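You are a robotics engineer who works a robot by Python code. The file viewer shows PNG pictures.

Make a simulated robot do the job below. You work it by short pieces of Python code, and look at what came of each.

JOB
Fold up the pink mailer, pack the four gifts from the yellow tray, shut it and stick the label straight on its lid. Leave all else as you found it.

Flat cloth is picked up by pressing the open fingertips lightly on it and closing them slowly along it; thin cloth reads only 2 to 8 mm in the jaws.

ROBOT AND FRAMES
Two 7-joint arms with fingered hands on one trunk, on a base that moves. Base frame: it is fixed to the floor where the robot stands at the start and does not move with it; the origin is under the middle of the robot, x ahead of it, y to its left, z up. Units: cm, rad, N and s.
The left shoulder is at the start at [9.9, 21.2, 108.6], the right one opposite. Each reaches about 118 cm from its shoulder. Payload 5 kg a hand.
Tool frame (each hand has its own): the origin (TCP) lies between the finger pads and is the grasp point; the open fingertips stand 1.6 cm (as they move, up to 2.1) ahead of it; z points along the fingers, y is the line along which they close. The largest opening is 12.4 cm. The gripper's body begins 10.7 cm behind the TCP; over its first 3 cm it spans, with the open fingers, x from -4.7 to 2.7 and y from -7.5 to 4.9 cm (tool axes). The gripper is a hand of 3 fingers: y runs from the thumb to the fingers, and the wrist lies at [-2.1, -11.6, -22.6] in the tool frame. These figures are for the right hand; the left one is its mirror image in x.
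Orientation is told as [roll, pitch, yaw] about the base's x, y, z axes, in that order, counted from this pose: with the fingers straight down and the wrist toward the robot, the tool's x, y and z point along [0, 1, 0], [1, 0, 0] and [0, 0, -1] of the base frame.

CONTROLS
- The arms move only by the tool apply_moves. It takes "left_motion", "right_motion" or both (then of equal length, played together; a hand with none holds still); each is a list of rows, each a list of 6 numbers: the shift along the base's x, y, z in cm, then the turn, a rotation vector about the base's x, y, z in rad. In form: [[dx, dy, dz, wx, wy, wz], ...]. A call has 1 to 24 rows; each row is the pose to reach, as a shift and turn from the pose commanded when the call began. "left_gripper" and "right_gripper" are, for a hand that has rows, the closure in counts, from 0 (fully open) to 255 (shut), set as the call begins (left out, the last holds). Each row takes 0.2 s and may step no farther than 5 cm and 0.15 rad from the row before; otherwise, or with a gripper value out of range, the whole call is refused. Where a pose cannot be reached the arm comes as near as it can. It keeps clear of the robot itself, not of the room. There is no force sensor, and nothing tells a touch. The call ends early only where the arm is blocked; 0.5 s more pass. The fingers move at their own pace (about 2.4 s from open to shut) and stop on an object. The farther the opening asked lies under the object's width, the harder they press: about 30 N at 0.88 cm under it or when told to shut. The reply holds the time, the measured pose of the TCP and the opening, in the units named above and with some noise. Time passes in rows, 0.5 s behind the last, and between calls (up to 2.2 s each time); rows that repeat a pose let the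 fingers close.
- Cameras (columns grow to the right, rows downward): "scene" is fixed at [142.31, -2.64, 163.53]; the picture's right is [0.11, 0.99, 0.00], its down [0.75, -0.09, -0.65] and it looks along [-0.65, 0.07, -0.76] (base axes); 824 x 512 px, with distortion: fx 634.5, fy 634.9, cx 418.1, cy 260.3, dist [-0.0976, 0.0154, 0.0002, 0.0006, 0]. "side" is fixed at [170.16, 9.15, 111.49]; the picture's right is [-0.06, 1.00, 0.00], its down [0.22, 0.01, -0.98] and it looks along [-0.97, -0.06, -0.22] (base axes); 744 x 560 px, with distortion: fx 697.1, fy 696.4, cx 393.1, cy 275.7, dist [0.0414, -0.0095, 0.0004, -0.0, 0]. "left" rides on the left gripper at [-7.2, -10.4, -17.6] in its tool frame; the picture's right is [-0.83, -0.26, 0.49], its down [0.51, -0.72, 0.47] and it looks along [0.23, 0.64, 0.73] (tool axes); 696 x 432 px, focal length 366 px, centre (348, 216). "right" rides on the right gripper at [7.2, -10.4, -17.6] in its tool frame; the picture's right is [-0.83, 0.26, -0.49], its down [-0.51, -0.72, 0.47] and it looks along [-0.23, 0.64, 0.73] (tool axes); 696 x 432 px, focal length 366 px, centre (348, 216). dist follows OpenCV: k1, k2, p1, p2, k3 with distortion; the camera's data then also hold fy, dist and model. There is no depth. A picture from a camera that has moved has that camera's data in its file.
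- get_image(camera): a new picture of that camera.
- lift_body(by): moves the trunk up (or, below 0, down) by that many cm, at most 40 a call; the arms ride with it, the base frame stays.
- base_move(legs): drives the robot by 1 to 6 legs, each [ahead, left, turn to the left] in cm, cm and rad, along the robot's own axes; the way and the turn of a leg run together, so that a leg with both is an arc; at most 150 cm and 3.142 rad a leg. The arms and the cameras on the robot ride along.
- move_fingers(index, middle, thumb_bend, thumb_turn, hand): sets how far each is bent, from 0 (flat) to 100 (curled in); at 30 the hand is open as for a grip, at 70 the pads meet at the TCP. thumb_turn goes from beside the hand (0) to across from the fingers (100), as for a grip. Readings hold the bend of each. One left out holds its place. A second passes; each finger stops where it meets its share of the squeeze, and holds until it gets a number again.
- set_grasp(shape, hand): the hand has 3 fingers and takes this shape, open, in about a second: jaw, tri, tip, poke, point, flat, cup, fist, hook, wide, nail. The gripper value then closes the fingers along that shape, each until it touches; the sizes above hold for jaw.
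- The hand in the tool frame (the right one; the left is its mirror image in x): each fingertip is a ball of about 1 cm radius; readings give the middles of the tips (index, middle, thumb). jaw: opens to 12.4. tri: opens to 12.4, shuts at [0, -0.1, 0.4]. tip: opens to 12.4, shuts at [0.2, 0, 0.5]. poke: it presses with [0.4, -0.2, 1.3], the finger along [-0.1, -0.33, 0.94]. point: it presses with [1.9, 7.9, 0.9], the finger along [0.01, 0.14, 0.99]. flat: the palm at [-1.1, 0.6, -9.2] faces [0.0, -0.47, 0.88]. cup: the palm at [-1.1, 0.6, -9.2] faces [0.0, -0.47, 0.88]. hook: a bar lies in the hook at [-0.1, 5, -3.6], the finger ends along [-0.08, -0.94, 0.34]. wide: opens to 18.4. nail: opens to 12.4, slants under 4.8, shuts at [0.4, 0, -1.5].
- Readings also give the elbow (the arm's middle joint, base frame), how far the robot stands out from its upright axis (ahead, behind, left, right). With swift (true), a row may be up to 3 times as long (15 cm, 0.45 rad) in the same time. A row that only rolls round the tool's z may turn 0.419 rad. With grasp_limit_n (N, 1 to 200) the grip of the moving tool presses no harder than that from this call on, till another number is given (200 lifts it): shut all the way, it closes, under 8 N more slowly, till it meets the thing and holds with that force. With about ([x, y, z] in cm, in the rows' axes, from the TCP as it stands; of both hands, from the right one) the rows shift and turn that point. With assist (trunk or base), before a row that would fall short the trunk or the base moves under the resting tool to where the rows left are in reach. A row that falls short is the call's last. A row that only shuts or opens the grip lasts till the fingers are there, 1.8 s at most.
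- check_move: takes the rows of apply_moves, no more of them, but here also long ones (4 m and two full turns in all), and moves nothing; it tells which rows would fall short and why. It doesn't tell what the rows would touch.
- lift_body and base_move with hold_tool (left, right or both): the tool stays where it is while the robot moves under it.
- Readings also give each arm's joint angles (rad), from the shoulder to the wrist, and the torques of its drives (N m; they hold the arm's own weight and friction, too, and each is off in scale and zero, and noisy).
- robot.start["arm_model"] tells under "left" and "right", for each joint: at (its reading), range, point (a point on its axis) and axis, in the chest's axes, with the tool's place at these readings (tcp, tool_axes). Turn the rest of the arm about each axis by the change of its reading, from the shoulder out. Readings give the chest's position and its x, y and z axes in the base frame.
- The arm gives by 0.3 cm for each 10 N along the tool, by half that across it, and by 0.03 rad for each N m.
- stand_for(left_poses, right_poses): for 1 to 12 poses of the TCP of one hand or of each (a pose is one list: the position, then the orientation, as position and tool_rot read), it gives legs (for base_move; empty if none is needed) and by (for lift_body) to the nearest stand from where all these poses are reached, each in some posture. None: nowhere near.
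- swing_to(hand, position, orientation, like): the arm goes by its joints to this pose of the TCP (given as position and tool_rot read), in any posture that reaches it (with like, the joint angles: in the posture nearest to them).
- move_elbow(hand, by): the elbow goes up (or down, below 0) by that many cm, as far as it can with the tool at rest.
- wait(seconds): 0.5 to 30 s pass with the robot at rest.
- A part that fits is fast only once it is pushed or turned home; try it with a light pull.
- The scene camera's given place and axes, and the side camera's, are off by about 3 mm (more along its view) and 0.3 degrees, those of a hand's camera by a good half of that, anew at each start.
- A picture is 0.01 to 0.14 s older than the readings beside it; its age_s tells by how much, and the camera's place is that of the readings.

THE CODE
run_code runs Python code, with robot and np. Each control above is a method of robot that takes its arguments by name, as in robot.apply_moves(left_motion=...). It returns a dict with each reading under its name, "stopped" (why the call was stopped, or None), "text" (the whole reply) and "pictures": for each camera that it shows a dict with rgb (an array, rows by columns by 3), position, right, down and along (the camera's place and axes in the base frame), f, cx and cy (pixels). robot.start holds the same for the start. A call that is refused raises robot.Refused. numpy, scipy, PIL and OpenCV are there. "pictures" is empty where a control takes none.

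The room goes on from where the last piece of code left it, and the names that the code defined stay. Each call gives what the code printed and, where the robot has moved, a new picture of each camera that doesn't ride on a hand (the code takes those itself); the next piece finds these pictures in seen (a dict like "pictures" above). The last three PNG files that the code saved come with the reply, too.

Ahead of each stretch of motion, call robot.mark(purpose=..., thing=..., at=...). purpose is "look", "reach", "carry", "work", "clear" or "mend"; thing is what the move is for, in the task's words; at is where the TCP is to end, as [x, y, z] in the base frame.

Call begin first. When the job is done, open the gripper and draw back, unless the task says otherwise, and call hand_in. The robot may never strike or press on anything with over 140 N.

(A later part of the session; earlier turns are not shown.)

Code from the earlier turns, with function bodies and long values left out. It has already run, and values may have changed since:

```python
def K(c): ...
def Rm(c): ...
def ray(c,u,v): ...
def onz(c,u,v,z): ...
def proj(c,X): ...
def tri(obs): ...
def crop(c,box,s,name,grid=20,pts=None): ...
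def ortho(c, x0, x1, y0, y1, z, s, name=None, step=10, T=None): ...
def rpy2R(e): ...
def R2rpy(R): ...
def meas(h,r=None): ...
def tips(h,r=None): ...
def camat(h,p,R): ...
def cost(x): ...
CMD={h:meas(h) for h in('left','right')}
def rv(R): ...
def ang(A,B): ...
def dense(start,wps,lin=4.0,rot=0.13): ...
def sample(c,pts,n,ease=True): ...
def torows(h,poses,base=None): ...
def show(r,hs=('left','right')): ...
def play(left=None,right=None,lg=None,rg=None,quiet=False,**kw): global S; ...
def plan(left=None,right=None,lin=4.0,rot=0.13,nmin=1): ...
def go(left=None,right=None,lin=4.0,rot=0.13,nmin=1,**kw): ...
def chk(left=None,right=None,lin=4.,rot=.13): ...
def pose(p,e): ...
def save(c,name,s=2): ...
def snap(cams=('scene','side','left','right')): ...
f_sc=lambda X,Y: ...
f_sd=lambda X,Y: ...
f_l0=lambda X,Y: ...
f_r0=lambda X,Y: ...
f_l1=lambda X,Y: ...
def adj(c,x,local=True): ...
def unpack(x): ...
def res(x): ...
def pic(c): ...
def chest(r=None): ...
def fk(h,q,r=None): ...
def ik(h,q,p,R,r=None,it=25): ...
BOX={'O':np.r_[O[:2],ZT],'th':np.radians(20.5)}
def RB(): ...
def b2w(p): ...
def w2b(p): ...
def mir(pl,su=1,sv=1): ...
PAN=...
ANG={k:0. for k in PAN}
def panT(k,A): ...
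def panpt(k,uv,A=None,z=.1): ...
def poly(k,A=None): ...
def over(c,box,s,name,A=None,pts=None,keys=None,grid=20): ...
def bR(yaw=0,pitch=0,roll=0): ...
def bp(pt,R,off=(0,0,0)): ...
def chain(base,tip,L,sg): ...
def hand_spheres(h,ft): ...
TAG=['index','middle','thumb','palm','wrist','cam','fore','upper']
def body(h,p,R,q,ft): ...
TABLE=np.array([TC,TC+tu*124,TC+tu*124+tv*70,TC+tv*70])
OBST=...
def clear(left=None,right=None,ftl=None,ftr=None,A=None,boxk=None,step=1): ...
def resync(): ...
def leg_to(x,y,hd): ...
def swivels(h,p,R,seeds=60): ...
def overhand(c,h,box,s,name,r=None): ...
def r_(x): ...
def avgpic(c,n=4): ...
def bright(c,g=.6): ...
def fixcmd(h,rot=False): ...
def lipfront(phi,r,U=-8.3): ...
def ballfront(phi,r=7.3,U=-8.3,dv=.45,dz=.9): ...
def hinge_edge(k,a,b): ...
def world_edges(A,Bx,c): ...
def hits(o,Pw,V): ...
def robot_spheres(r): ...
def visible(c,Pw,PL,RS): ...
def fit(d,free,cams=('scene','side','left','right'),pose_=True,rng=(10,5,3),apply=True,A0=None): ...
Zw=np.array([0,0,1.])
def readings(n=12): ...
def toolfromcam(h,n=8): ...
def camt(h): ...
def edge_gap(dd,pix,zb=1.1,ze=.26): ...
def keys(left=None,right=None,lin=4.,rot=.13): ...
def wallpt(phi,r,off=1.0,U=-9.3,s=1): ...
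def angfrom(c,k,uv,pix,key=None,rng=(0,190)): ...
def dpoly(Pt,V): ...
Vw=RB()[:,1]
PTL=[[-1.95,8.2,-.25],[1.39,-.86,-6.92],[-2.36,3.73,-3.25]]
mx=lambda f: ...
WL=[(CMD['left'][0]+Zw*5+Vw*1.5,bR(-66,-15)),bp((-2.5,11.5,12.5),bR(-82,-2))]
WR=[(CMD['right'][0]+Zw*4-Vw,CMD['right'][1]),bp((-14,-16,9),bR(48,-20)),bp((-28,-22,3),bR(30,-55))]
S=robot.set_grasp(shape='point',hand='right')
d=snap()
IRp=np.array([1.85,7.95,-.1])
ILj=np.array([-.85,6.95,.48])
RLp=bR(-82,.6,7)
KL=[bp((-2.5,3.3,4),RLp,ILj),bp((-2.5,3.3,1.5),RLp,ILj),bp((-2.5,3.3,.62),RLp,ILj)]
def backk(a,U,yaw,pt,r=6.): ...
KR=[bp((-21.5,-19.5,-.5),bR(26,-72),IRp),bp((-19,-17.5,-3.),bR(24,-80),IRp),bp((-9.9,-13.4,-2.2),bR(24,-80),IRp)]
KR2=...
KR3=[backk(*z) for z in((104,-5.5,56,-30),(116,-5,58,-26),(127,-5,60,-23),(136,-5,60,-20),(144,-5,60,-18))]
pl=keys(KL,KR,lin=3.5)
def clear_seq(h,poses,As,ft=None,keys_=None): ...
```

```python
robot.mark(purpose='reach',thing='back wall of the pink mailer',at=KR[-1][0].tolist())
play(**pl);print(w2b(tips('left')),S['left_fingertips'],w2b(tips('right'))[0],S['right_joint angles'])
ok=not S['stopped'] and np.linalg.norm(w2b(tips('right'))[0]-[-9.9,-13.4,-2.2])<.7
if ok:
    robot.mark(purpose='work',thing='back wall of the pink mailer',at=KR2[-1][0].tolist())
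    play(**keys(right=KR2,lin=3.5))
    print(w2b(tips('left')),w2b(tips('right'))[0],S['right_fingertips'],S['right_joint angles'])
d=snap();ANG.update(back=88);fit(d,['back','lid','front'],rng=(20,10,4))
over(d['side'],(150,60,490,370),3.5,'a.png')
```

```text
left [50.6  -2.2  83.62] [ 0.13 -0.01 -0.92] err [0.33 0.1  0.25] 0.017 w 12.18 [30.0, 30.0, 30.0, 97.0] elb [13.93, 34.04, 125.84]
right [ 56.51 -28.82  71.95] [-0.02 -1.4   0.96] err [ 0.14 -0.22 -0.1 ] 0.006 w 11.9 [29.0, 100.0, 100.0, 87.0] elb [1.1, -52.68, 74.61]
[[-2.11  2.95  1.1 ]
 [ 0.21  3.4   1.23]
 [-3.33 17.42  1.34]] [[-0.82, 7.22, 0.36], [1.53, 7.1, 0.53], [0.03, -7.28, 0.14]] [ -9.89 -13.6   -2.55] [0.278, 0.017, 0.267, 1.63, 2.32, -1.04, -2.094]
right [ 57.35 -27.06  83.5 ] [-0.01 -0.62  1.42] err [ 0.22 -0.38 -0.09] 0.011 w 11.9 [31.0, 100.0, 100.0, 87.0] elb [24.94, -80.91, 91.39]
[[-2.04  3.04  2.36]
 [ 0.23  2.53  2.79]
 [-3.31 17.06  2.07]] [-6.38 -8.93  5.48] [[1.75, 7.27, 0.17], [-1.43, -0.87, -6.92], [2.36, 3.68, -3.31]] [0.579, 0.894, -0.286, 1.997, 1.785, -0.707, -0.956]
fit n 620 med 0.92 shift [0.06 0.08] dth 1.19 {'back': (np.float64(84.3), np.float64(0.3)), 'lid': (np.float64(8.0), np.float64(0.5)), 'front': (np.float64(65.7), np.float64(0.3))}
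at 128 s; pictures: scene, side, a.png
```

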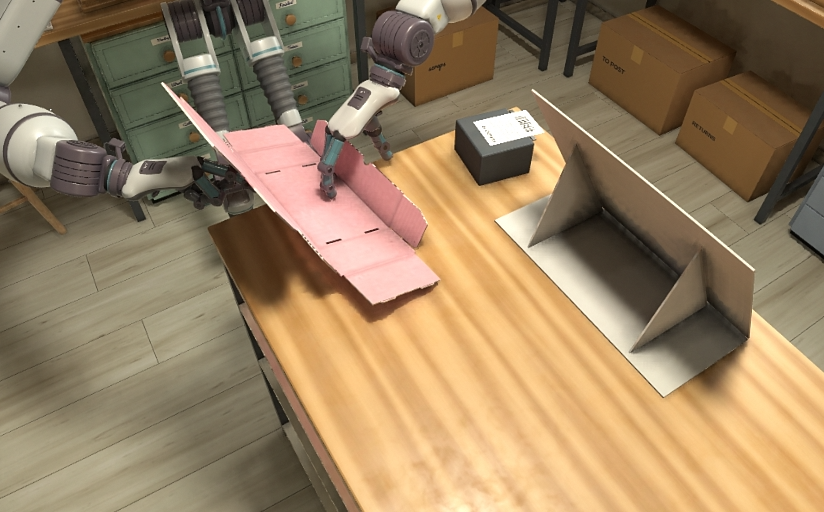

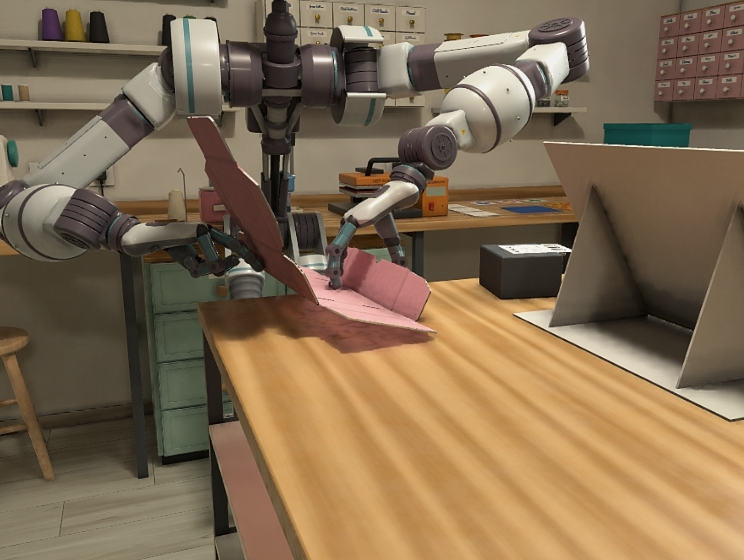

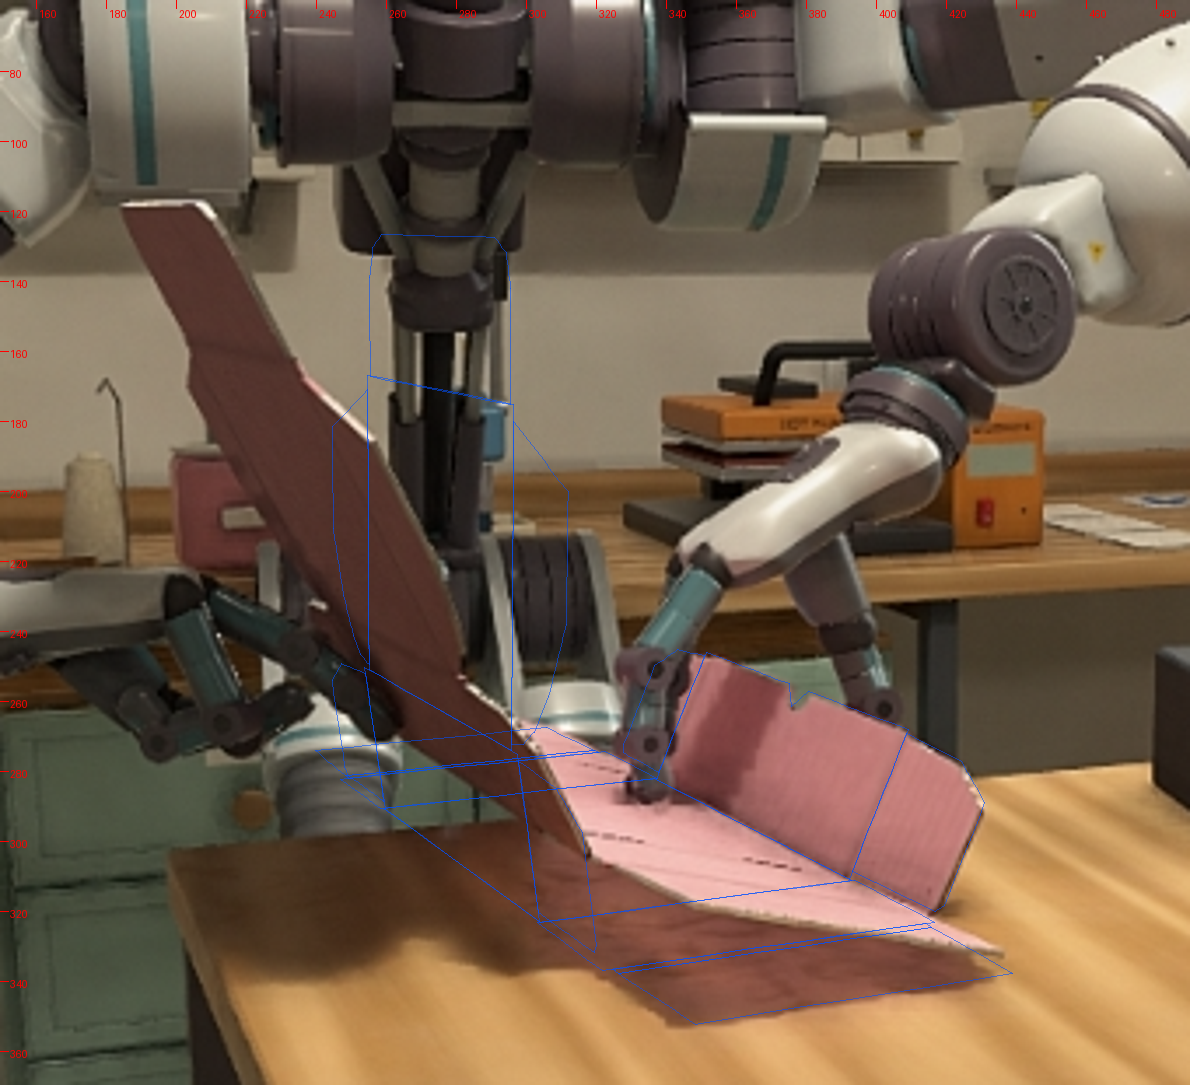

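```python
print(meas('left')[0]-CMD['left'][0],rv(meas('left')[1]@CMD['left'][1].T)@RB(),S['left_joint torques'],S['left_fingertips'])
BOX['O']=BOX['O']-np.r_[np.array([.06,.08])@RB()[:2,:2].T,0];BOX['th']-=np.radians(1.19)
robot.mark(purpose='mend',thing='back wall of the pink mailer',at=KR2[3][0].tolist())
play(**keys(right=[backk(*z) for z in((78,-7.2,48,-40),(64,-8.2,45,-46),(50,-8.8,42,-52),(38,-9.5,40,-58))]))
print(w2b(tips('left')),w2b(tips('right'))[0],S['right_fingertips'],S['left_joint torques'])
d=snap();ANG.update(back=42,lid=0,front=77);fit(d,['back','lid','front'],rng=(20,10,4))
over(d['side'],(80,120,490,370),3.2,'a.png')
```

```text
[ 0.52 -0.19  1.32] [-0.06 -0.01  0.  ] [18.32, -6.25, 6.77, -3.8, 0.03, -2.22, 0.18] [[-0.74, 6.78, 0.5], [1.47, 7.62, 0.4], [0.03, -7.28, 0.14]]
right [ 56.22 -30.09  78.51] [-0.01 -1.01  1.22] err [0.29 0.07 0.12] 0.004 w 0.0 [23.0, 100.0, 100.0, 87.0] elb [9.26, -72.79, 80.52]
[[-2.49  4.03  1.07]
 [ 0.24  3.37  1.49]
 [-3.43 17.24  1.54]] [ -9.36 -12.57   4.01] [[2.06, 8.65, -0.51], [-1.43, -0.87, -6.92], [2.36, 3.68, -3.31]] [28.62, -2.11, 14.0, -4.6, 0.11, -0.57, 0.37]
fit n 1225 med 0.58 shift [-0.51  0.99] dth -4.62 {'back': (np.float64(37.3), np.float64(0.2)), 'lid': (np.float64(0.8), np.float64(0.3)), 'front': (np.float64(77.6), np.float64(0.2))}
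at 130 s; pictures: scene, side, a.png
```

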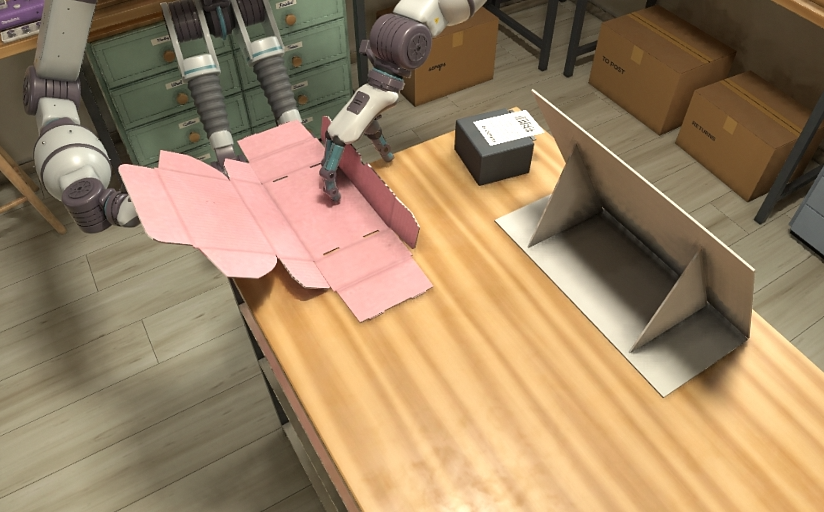

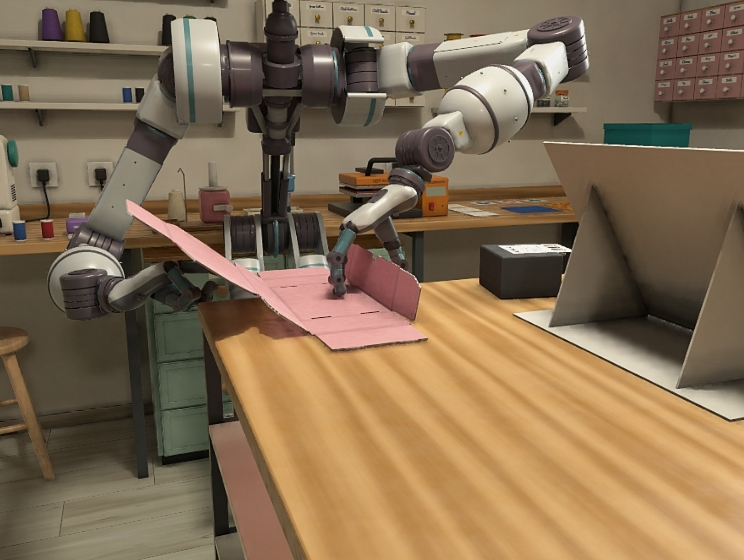

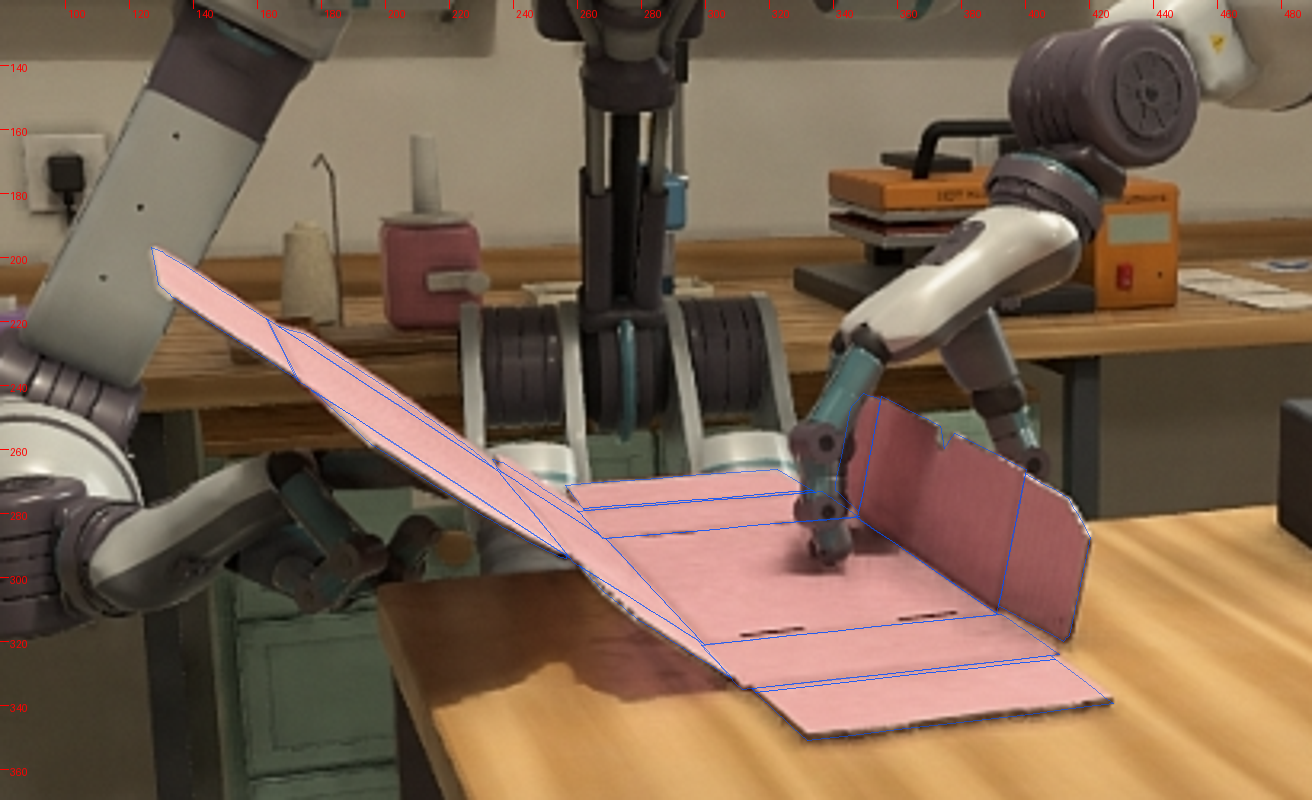

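```python
Uw=RB()[:,0];Vw=RB()[:,1]
IRp=np.array([1.8,7.6,0.05]);ILj=np.array([-.85,6.95,.48])
RLp=bR(-84,2,7)
cl=w2b(CMD['left'][0]+CMD['left'][1]@ILj);print(cl,w2b(CMD['right'][0]+CMD['right'][1]@IRp),w2b(TABLE))
KL=[(CMD['left'][0]+Zw*1.4,CMD['left'][1]),bp((-3,-1.3,2.),RLp,ILj),bp((-3,-1.3,1.1),RLp,ILj),bp((-3,-1.3,.4),RLp,ILj)]
robot.mark(purpose='mend',thing='base of the pink mailer (to hold it down)',at=KL[-1][0].tolist())
pl=keys(KL,lin=2.5);clear(**pl,boxk=['front','back','lid']);play(**pl);print(w2b(tips('left')))
def backk(a,U,yaw,pt,r=6.3):
    return bp(wallpt(a,r,.9,U,-1),bR(yaw,pt),IRp)
KR2=[backk(*z) for z in((42,-9.2,44,-56),(52,-8.6,47,-51),(64,-7.6,51,-45),(76,-6.4,55,-39),(88,-5.2,59,-33),(100,-4.2,62,-29),(112,-3.5,65,-26))]
robot.mark(purpose='work',thing='back wall of the pink mailer',at=KR2[-1][0].tolist())
play(**keys(right=KR2,lin=3.5))
print(w2b(tips('left')),w2b(tips('right'))[0],S['right_fingertips'],S['right_joint angles'])
d=snap();ANG.update(back=105,lid=0);fit(d,['back','lid','front'],rng=(20,10,4))
over(d['side'],(150,60,490,370),3.5,'a.png')
```

```text
[-2.17  2.14  0.62] [ -7.87 -14.43   2.71] [[ -6.27 -20.29   0.  ]
 [117.73 -20.6    0.  ]
 [117.91  49.4    0.  ]
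 [ -6.09  49.71   0.  ]]
left q [ 2.24  0.72 -2.14  1.98  1.48 -0.48 -0.17] elbow [ 18.06  31.68 126.63]
{'l:table': (-0.7, 'index', 4), 'l:front': (1.8, 'thumb', 4), 'l:back': (4.9, 'middle', 4), 'L-R': (11.9, 'middle', 'index', 4)}
left [51.93 -5.38 83.83] [ 0.13  0.02 -1.03] err [0.24 0.03 0.51] 0.021 w 12.34 [30.0, 30.0, 30.0, 97.0] elb [17.41, 31.97, 126.41]
[[-2.77 -1.54  1.15]
 [-0.4  -1.4   1.4 ]
 [-3.44 12.85  1.62]]
right [ 58.   -23.19  85.13] [ 0.   -0.45  1.57] err [ 0.18 -0.21  0.04] 0.004 w 0.0 [26.0, 100.0, 100.0, 87.0] elb [32.68, -77.43, 93.93]
[[-2.73 -1.5   1.22]
 [-0.4  -1.32  1.32]
 [-3.38 12.82  1.68]] [-3.38 -5.9   6.68] [[1.85, 7.98, -0.18], [-1.43, -0.87, -6.92], [2.36, 3.68, -3.31]] [0.869, 0.892, -0.497, 1.953, 1.684, -0.887, -0.803]
fit n 1165 med 0.57 shift [0.39 0.54] dth -1.66 {'back': (np.float64(110.3), np.float64(0.2)), 'lid': (np.float64(1.1), np.float64(0.3)), 'front': (np.float64(78.6), np.float64(0.2))}
at 134 s; pictures: scene, side, a.png
```

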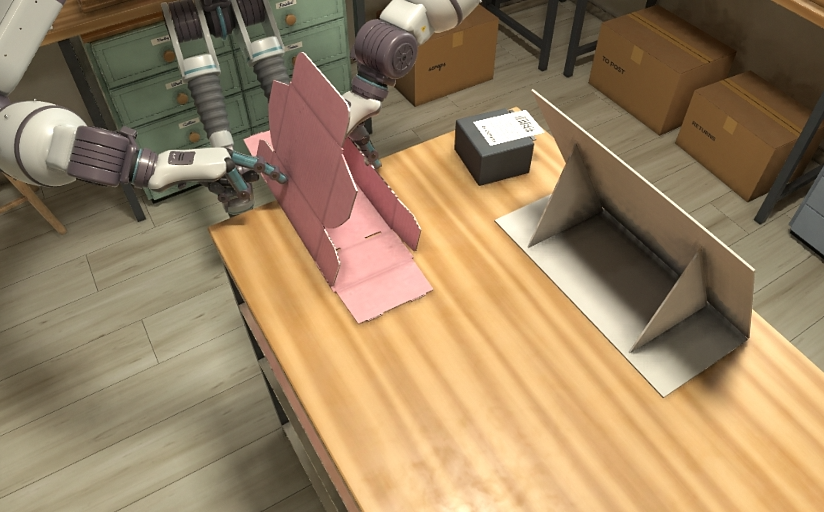

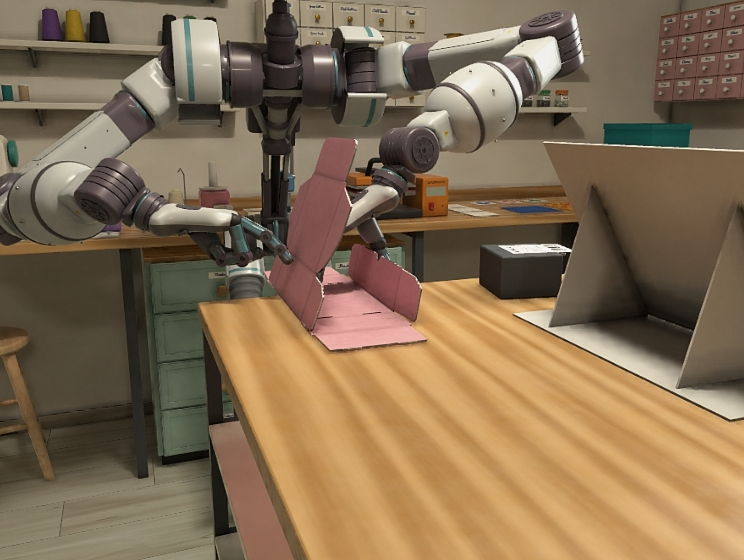

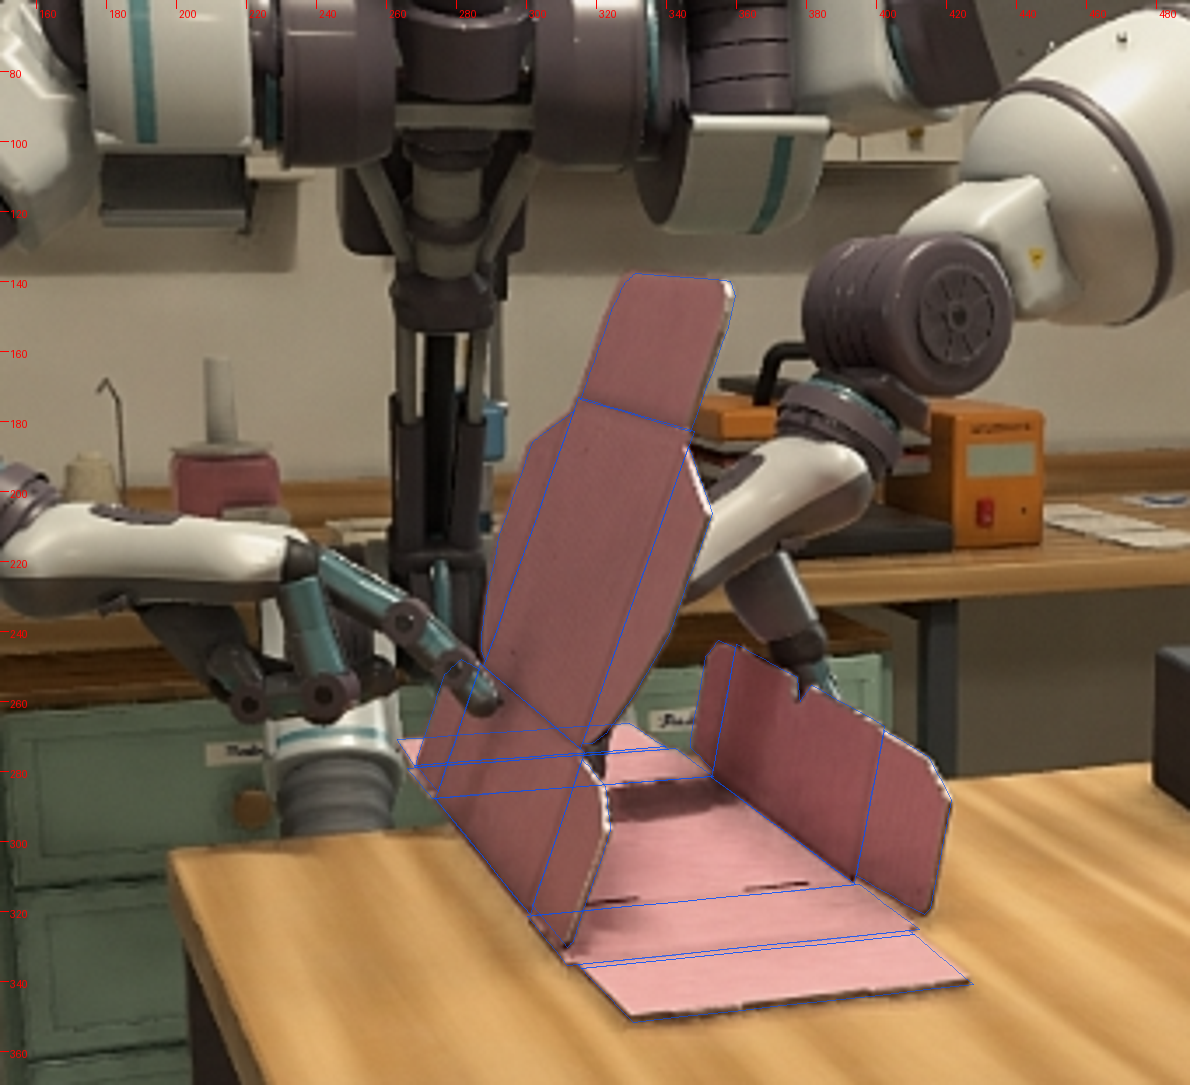

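```python
Uw=RB()[:,0];Vw=RB()[:,1]
IRp=np.array([1.85,8.,-.15])
RLp=bR(-84,-1,7)
KR=[backk(*z) for z in((96,-3.5,65,-26),(80,-3.5,65,-26),(68,-3.5,65,-26),(68,-3.5,65,-26),(68,-3.5,65,-26),(68,-3.5,65,-26),(68,-3.5,65,-26))]
KL=[CMD['left'],CMD['left'],(CMD['left'][0]+Zw*1.6,CMD['left'][1]),bp((-3,2,2.2),RLp,ILj),bp((-3,4.5,2.),RLp,ILj),bp((-3,4.5,1.1),RLp,ILj),bp((-3,4.5,.4),RLp,ILj)]
robot.mark(purpose='work',thing='back wall of the pink mailer',at=backk(146,-3,68,-14,6.)[0].tolist())
KR+=[backk(*z) for z in((82,-3.3,66,-25,6.1),(96,-3,67,-23,6.1),(109,-3,68,-21,6.1),(121,-3,68,-19,6.1),(131,-3,68,-17,6.2),(140,-3,68,-15,6.2),(147,-3,68,-14,6.2))]
pl=keys(KL,KR,lin=3.5);clear(**pl,boxk=['front'])
play(**pl)
print(w2b(tips('left')),w2b(tips('right'))[0],S['right_fingertips'],S['right_joint angles'])
d=snap();ANG.update(back=138,lid=-5);fit(d,['back','lid','front','ebF'],rng=(20,10,4))
over(d['side'],(150,120,490,370),4,'a.png')
```

```text
left q [ 2.22  0.88 -2.13  1.97  1.7  -0.47 -0.52] elbow [ 11.59  35.12 124.74]
right q [ 1.05  0.84 -0.66  1.97  1.45 -1.03 -0.56] elbow [ 37.32 -73.91  94.6 ]
{'l:table': (-0.5, 'index', 0), 'l:front': (1.1, 'thumb', 0), 'r:table': (3.3, 'index', 14), 'L-R': (3.1, 'middle', 'index', 0)}
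left [49.84  0.75 83.38] [ 0.13 -0.04 -1.06] err [0.2  0.   0.42] 0.021 w 11.4 [30.0, 30.0, 38.0, 97.0] elb [10.97, 35.68, 124.19]
right [ 57.44 -20.23  84.41] [-0.   -0.25  1.59] err [ 0.25 -0.22  0.16] 0.010 w 11.91 [28.0, 100.0, 100.0, 87.0] elb [37.37, -74.02, 94.44]
[[-2.81  4.27  1.07]
 [-0.47  4.45  1.17]
 [-3.42 18.39  0.78]] [-2.87 -3.21  4.21] [[1.79, 7.76, 0.05], [-1.43, -0.87, -6.92], [2.36, 3.68, -3.31]] [1.038, 0.841, -0.653, 1.96, 1.461, -1.021, -0.578]
fit n 1046 med 0.54 shift [0.39 1.58] dth -3.23 {'back': (np.float64(136.1), np.float64(0.2)), 'lid': (np.float64(-0.9), np.float64(0.2)), 'front': (np.float64(91.0), np.float64(0.3)), 'ebF': (np.float64(-2.4), np.float64(0.4))}
at 138 s; pictures: scene, side, a.png
```

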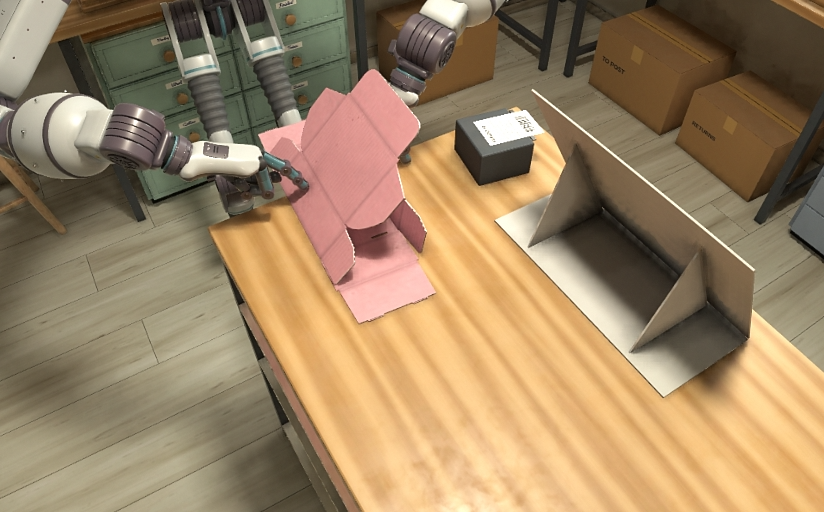

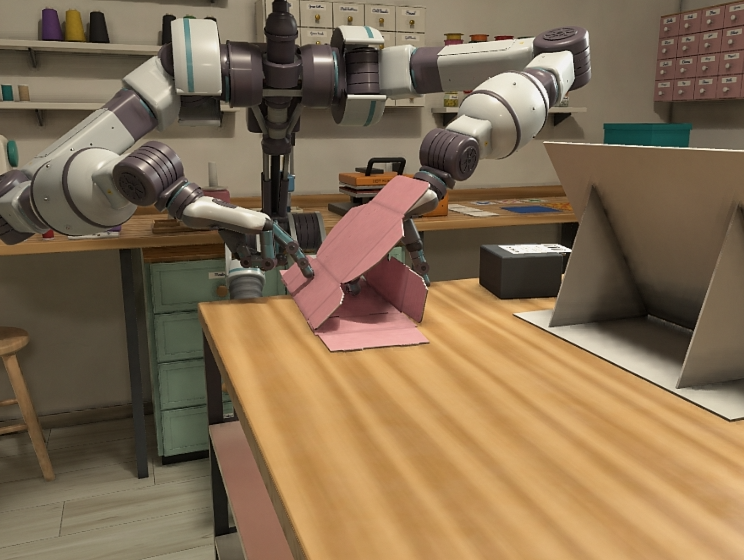

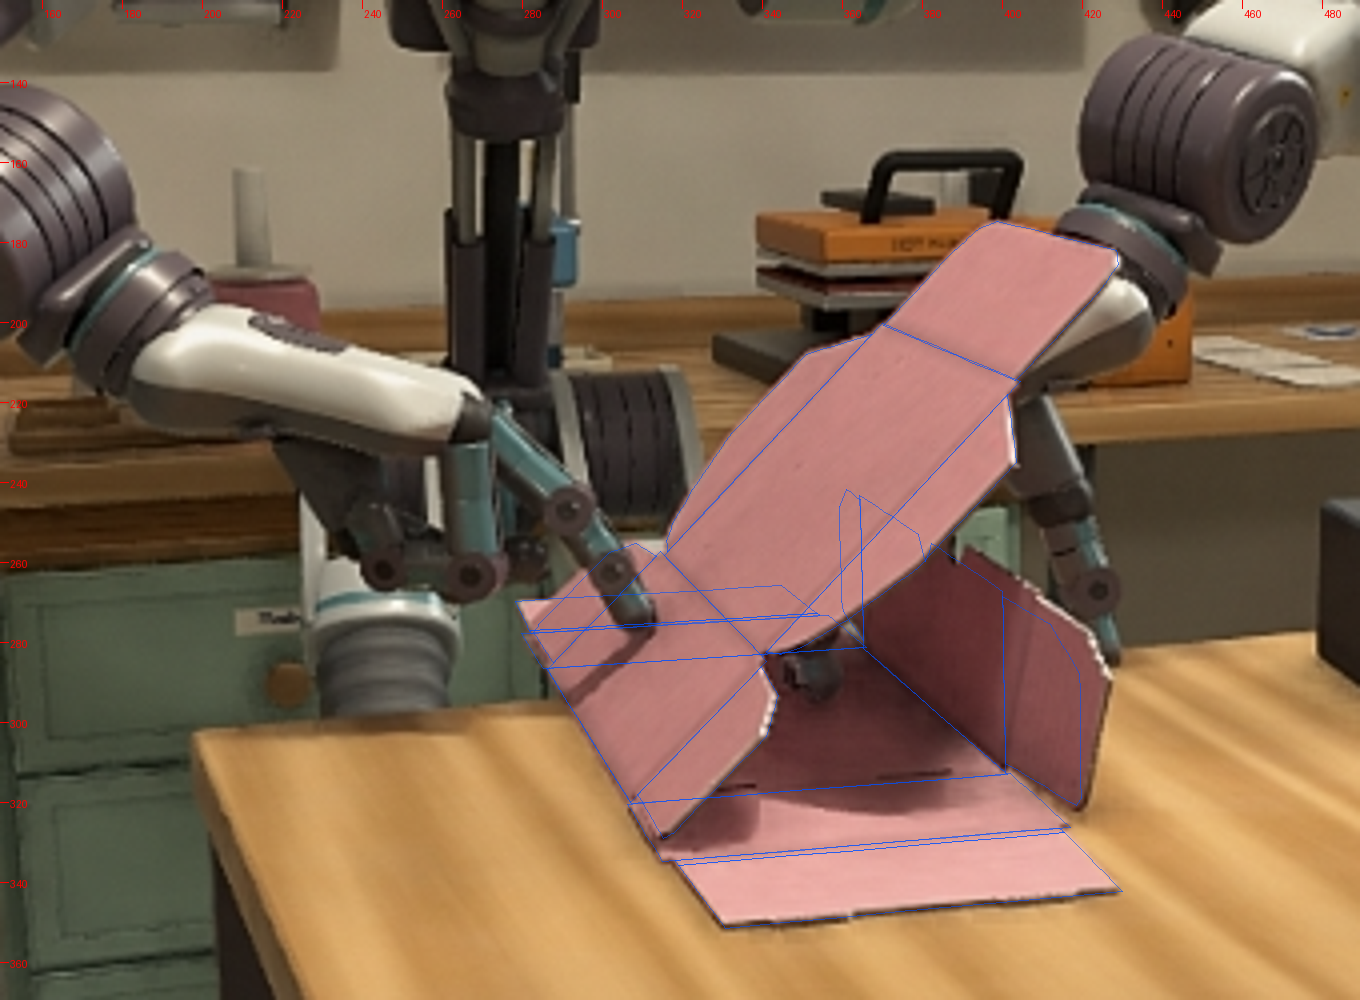

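```python
ANG['front']=78
pR,RR_=CMD['right']
play(right=[(pR-Zw*.5,RR_),(pR-Zw*1.,RR_),(pR-Zw*1.1,RR_)])
d=snap(('scene','side'));fit(d,['back','lid','ebF'],rng=(12,6,3),A0={**ANG,'back':141,'lid':-6,'ebF':-10})
Uw=RB()[:,0];Vw=RB()[:,1]
KR=[backk(*z) for z in((132,-3,68,-15,5.2),(116,-3,68,-17,5.4),(100,-3,68,-19,5.6),(84,-3,68,-21,5.7),(68,-3,68,-23,5.8),(56,-3,68,-25,6.3))]
robot.mark(purpose='clear',thing='back wall of the pink mailer',at=KR[-1][0].tolist())
play(**keys(right=KR))
d=snap();ANG.update(back=73,lid=-2,ebF=0);fit(d,['back','lid','front','ebF','ebN'],rng=(20,10,4))
print(np.degrees(BOX['th']),w2b(TABLE),w2b(tips('left')))
over(d['side'],(150,90,490,370),4,'a.png')
```

```text
right [ 57.48 -20.23  83.81] [ 0.   -0.28  1.59] err [ 0.29 -0.22  0.66] 0.040 w 0.0 [27.0, 100.0, 100.0, 87.0] elb [36.85, -74.22, 94.31]
fit n 797 med 0.43 shift [ 0.   -0.02] dth -0.03 {'back': (np.float64(137.9), np.float64(0.3)), 'lid': (np.float64(-3.9), np.float64(0.5)), 'ebF': (np.float64(-6.9), np.float64(0.5))}
right [ 59.64 -26.45  83.38] [-0.01 -0.44  1.53] err [ 0.27 -0.14 -0.02] 0.009 w 0.0 [28.0, 100.0, 100.0, 87.0] elb [31.71, -79.65, 94.76]
fit n 1088 med 0.71 shift [0.04 0.09] dth -0.30 {'back': (np.float64(72.1), np.float64(0.3)), 'lid': (np.float64(-3.3), np.float64(0.4)), 'front': (np.float64(78.4), np.float64(0.2)), 'ebF': (np.float64(-1.5), np.float64(0.6)), 'ebN': (np.float64(-3.9), np.float64(0.6))}
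19.617818730104876 [[ -5.08 -23.02   0.  ]
 [118.43 -12.03   0.  ]
 [112.23  57.69   0.  ]
 [-11.28  46.71   0.  ]] [[-3.46  2.42  0.98]
 [-0.93  2.76  1.22]
 [-5.02 16.33  0.86]]
at 143 s; pictures: scene, side, a.png
```

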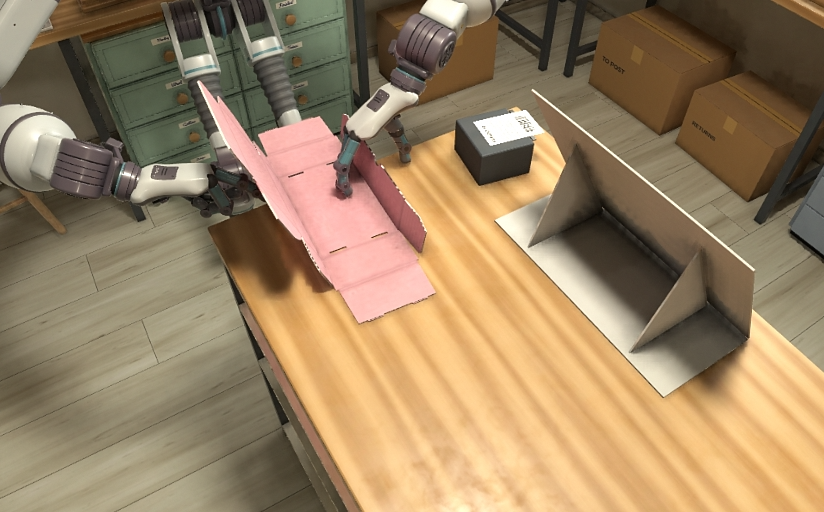

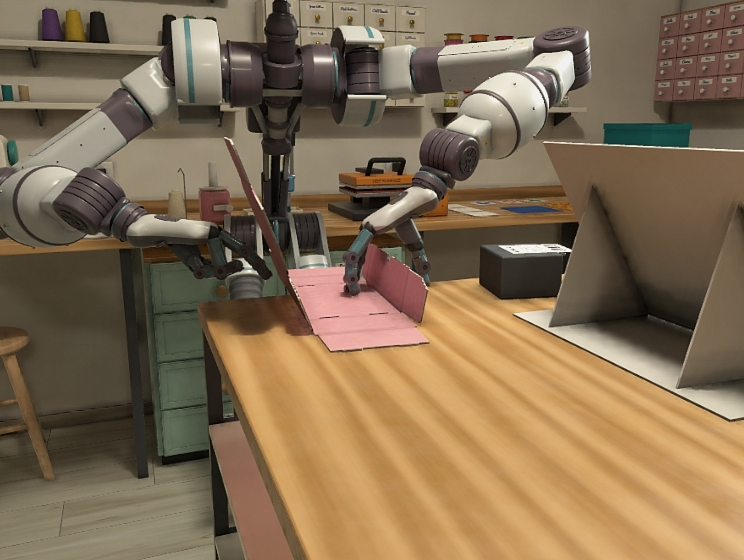

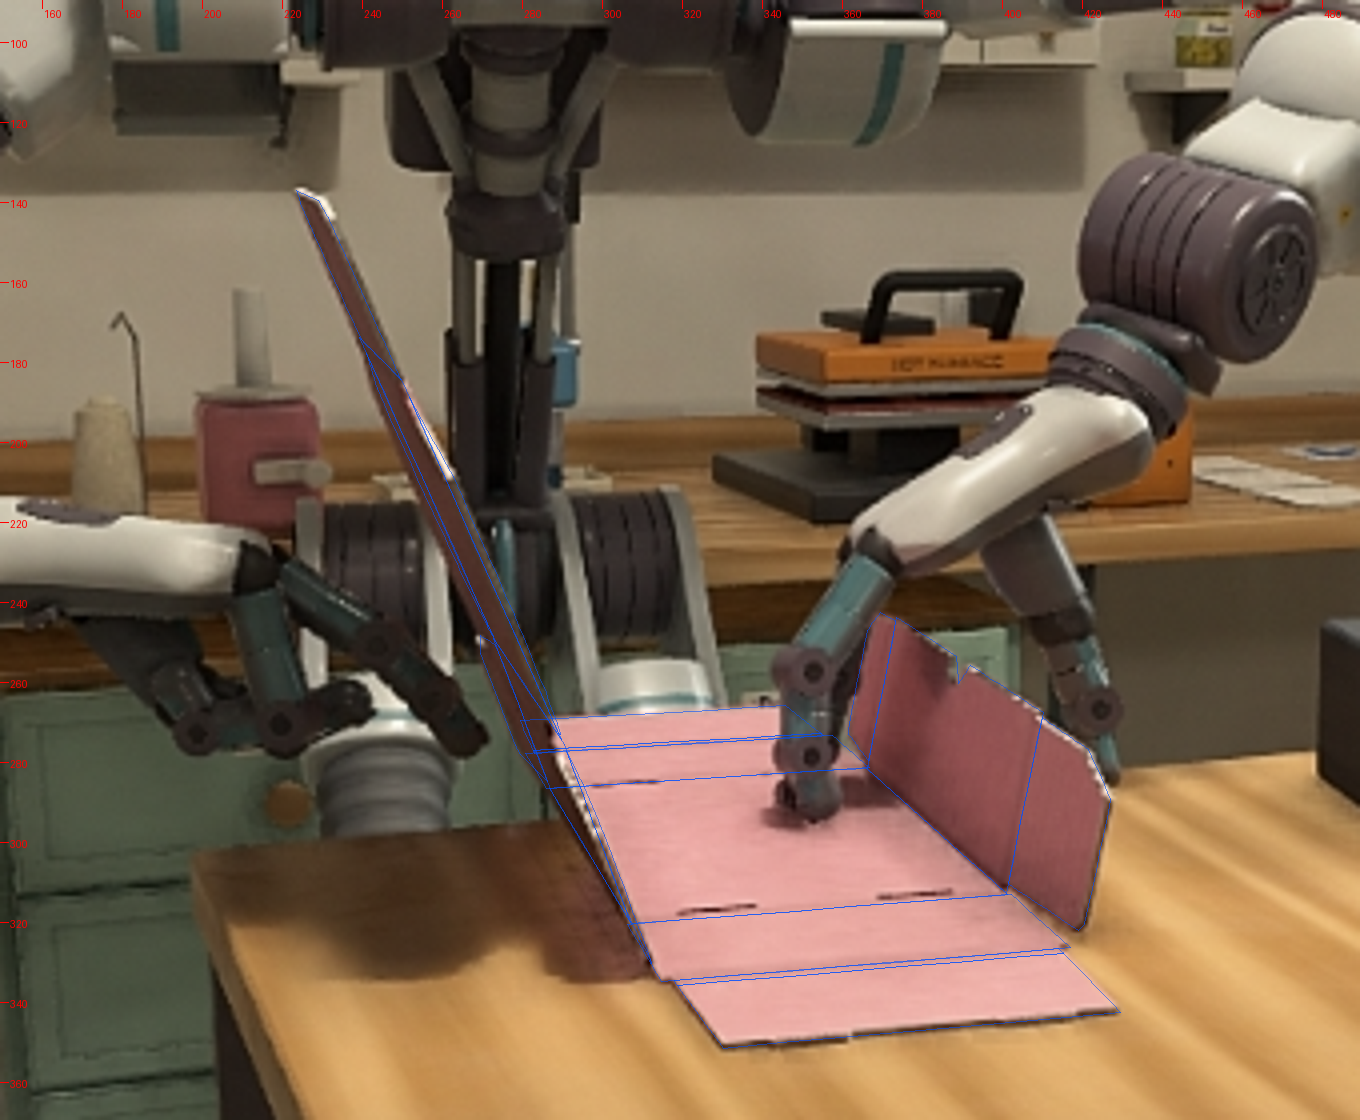

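```python
Uw=RB()[:,0];Vw=RB()[:,1]
def eark(k,psi,yaw,pt,r=4.8,hh=4.3,off=.95,wall=None,tip=None,roll=0):
    s=1 if k[-1]=='F' else -1;sv=1 if k[1]=='f' else -1;w='front' if sv>0 else 'back'
    A={**ANG,k:psi}
    if wall is not None: A[w]=wall
    return bp(panpt(k,(s*(11.35+r),sv*(7.4+hh)),A,.09-off),bR(yaw,pt,roll),IRp if tip is None else tip)
IRp=np.array([1.83,7.9,-.1])
E1=[(-14,36,-28,72),(5,32,-28,74),(25,27,-28,76),(45,22,-28,77),(65,16,-28,77),(85,10,-27,74),(103,4,-25,72),(118,0,-23,70),(131,-3,-21,68),(141,-5,-20,67)]
K0=[bp((-8,-14.5,5),bR(58,-26),IRp)]
K1=[eark('ebN',a,y,p,wall=w,hh=4.) for a,y,p,w in E1]
clear_seq('right',K0+K1,[{}]+[dict(ebN=max(0,min(a,137)),back=w) for a,y,p,w in E1])
RLp=bR(-84,2,4)
KL=[(CMD['left'][0]+Zw*1.7,CMD['left'][1]),bp((2.5,0,2.),RLp,ILj),bp((2.5,0,1.1),RLp,ILj),bp((2.5,0,.45),RLp,ILj)]
```

```text
{} [ 0.6  1.1 -0.4  2.1  1.6 -0.6 -0.7]  {}
{'ebN': 0, 'back': 72} [ 0.1  0.8 -0.2  2.5  0.5 -0.6  0.2]  {'ebN': '1.1 index14'}
{'ebN': 5, 'back': 74} [ 0.1  0.7 -0.2  2.5  0.4 -0.7  0.2] MISS {'ebN': '-0.1 index14'}
{'ebN': 25, 'back': 76} [ 0.1  0.5 -0.2  2.5  0.3 -0.9  0.1] MISS {'ebN': '-0.0 index14'}
{'ebN': 45, 'back': 77} [ 0.   0.2 -0.2  2.5  0.2 -1.  -0.1] MISS {'ebN': '-0.0 index14'}
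{'ebN': 65, 'back': 77} [ 0.  -0.1 -0.2  2.5  0.1 -1.  -0.3] MISS {'ebN': '-0.0 index14'}
{'ebN': 85, 'back': 74} [-0.  -0.3 -0.2  2.5 -0.  -1.  -0.4] MISS {'ebN': '0.0 index14'}
{'ebN': 103, 'back': 72} [ 0.  -0.4 -0.3  2.5 -0.2 -1.  -0.3] MISS {'ebN': '0.0 index14'}
{'ebN': 118, 'back': 70} [ 0.1 -0.4 -0.3  2.5 -0.4 -1.1 -0.2]  {'ebN': '0.0 index14'}
{'ebN': 131, 'back': 68} [ 0.1 -0.4 -0.3  2.5 -0.5 -1.1 -0.1]  {'ebN': '0.0 index14'}
{'ebN': 137, 'back': 67} [ 0.1 -0.4 -0.3  2.5 -0.5 -1.2 -0.1]  {'ebN': '-0.3 index14'}
at 143 s; pictures: none, as the robot has not moved
```

```python
robot.mark(purpose='reach',thing='near back ear of the pink mailer',at=K1[0][0].tolist())
zl=CMD['left']
S=robot.base_move(legs=[[-9,0,0]],hold_tool='left');print(S['stopped'],S['robot x, y, heading'],w2b([*S['robot x, y, heading'][:2],0]))
CMD['right']=meas('right');show(S);print(S['left_joint angles'],S['right_joint angles'])
E1=[(-14,40,-36,72),(5,36,-36,74),(25,31,-36,76),(45,26,-36,77),(65,20,-35,77),(85,14,-33,74),(103,8,-31,72),(118,4,-29,70),(131,1,-27,68),(141,0,-26,67)]
K0=[bp((-13,-13,4.6),bR(52,-32),IRp)]
K1=[eark('ebN',a,y,p,wall=w,hh=4.) for a,y,p,w in E1]
clear_seq('right',K0+K1,[{}]+[dict(ebN=max(0,min(a,137)),back=w) for a,y,p,w in E1])
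```

```text
None [-16.02, -34.22, 0.344] [-77.58  -1.27 -82.1 ]
left [49.85  0.73 83.35] [ 0.13 -0.03 -1.06] err [ 0.21 -0.02  0.39] 0.011 w 10.98 [31.0, 30.0, 38.0, 97.0] elb [6.84, 29.94, 122.13]
right [ 51.06 -29.35  83.35] [-0.01 -0.44  1.53] err [0. 0. 0.] 0.000 w 0.0 [28.0, 100.0, 100.0, 87.0] elb [23.2, -82.83, 95.1]
[2.1, 0.796, -1.972, 1.717, 1.922, -0.569, -0.784] [0.82, 0.93, -0.475, 1.916, 1.721, -0.862, -0.867]
{} [ 0.6  1.  -0.4  2.1  1.5 -0.5 -0.6]  {}
{'ebN': 0, 'back': 72} [ 0.3  0.8 -0.2  2.2  0.9 -0.4 -0.2]  {'ebN': '1.1 index14'}
{'ebN': 5, 'back': 74} [ 0.3  0.7 -0.2  2.3  0.7 -0.6 -0.1]  {'ebN': '-0.1 index14'}
{'ebN': 25, 'back': 76} [ 0.2  0.5 -0.2  2.3  0.5 -0.7 -0. ]  {'ebN': '-0.1 index14'}
{'ebN': 45, 'back': 77} [ 0.2  0.4 -0.2  2.4  0.3 -0.7 -0. ]  {'ebN': '-0.0 index14'}
{'ebN': 65, 'back': 77} [ 0.2  0.2 -0.2  2.4  0.2 -0.8 -0. ]  {'ebN': '-0.0 index14'}
{'ebN': 85, 'back': 74} [ 0.3  0.1 -0.2  2.4 -0.  -0.9  0. ]  {'ebN': '0.0 index14'}
{'ebN': 103, 'back': 72} [ 0.3 -0.1 -0.3  2.4 -0.2 -1.   0. ]  {'ebN': '0.0 index14'}
{'ebN': 118, 'back': 70} [ 0.3 -0.1 -0.3  2.3 -0.3 -1.   0. ]  {'ebN': '0.0 index14'}
{'ebN': 131, 'back': 68} [ 0.3 -0.2 -0.3  2.3 -0.3 -1.1  0.1]  {'ebN': '0.0 index14'}
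{'ebN': 137, 'back': 67} [ 0.4 -0.2 -0.2  2.3 -0.3 -1.1  0.1]  {'ebN': '-0.3 index14', 'dustN': '1.2 middle18'}
at 146 s; pictures: scene, side
```

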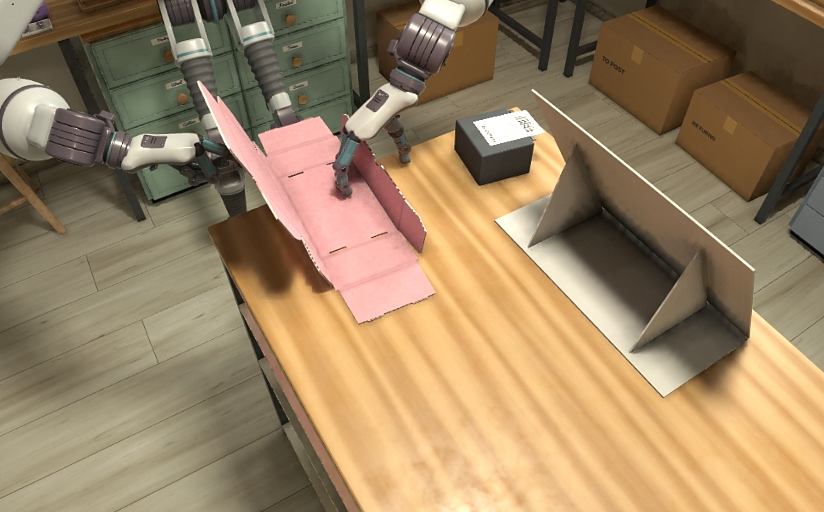

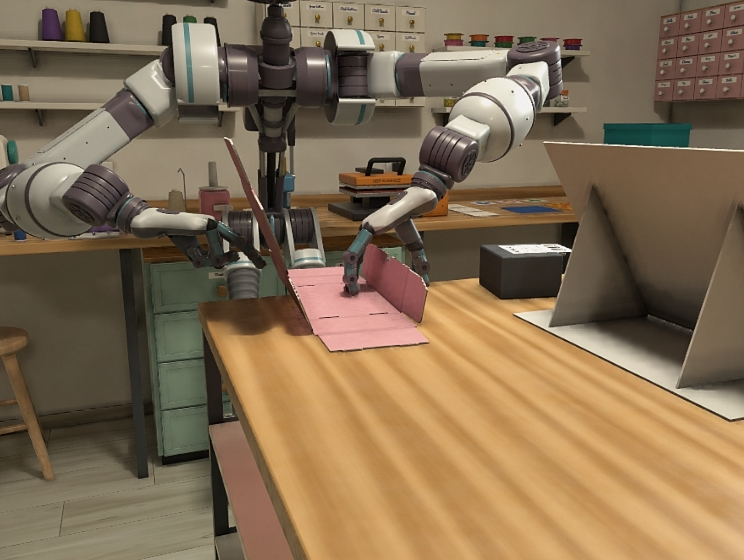

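```python
robot.mark(purpose='work',thing='near back ear of the pink mailer',at=K1[-1][0].tolist())
KL=[(CMD['left'][0]+Zw*1.7,CMD['left'][1]),bp((2.5,0,2.),RLp,ILj),bp((2.5,0,1.1),RLp,ILj),bp((2.5,0,.45),RLp,ILj)]
KR=[K0[0],K1[0],K1[0],K1[0]]+K1[1:]
pl=keys(KL,KR,lin=3.5);play(**pl)
print(w2b(tips('left')),w2b(tips('right'))[0],S['right_fingertips'],S['right_joint angles'])
d=snap();ANG.update(back=68,ebN=130);fit(d,['back','lid','ebN'],rng=(20,10,4))
over(d['scene'],(170,70,450,340),4,'a.png')
over(d['right'],(0,0,500,432),2.2,'b.png')
```

```text
left [57.05  0.52 83.9 ] [ 0.08  0.02 -1.12] err [0.32 0.06 0.57] 0.022 w 11.57 [31.0, 30.0, 34.0, 97.0] elb [13.64, 26.25, 120.59]
right [ 44.64 -19.22  83.69] [ 0.   -0.46  0.34] err [-0.06 -0.21 -0.11] 0.003 w 11.89 [29.0, 100.0, 100.0, 87.0] elb [-0.47, -53.11, 74.42]
[[ 2.84 -0.23  1.18]
 [ 5.2  -0.09  1.34]
 [ 2.07 14.2   1.69]] [-8.42 -5.61  4.98] [[1.91, 7.76, 0.04], [-1.43, -0.87, -6.92], [2.36, 3.68, -3.31]] [0.429, 0.063, -0.375, 2.323, -0.346, -1.201, 0.344]
fit n 904 med 1.25 shift [0.64 0.36] dth -7.95 {'back': (np.float64(82.6), np.float64(0.3)), 'lid': (np.float64(-26.7), np.float64(0.5)), 'ebN': (np.float64(150.8), np.float64(0.6))}
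at 151 s; pictures: scene, side, a.png, b.png
```

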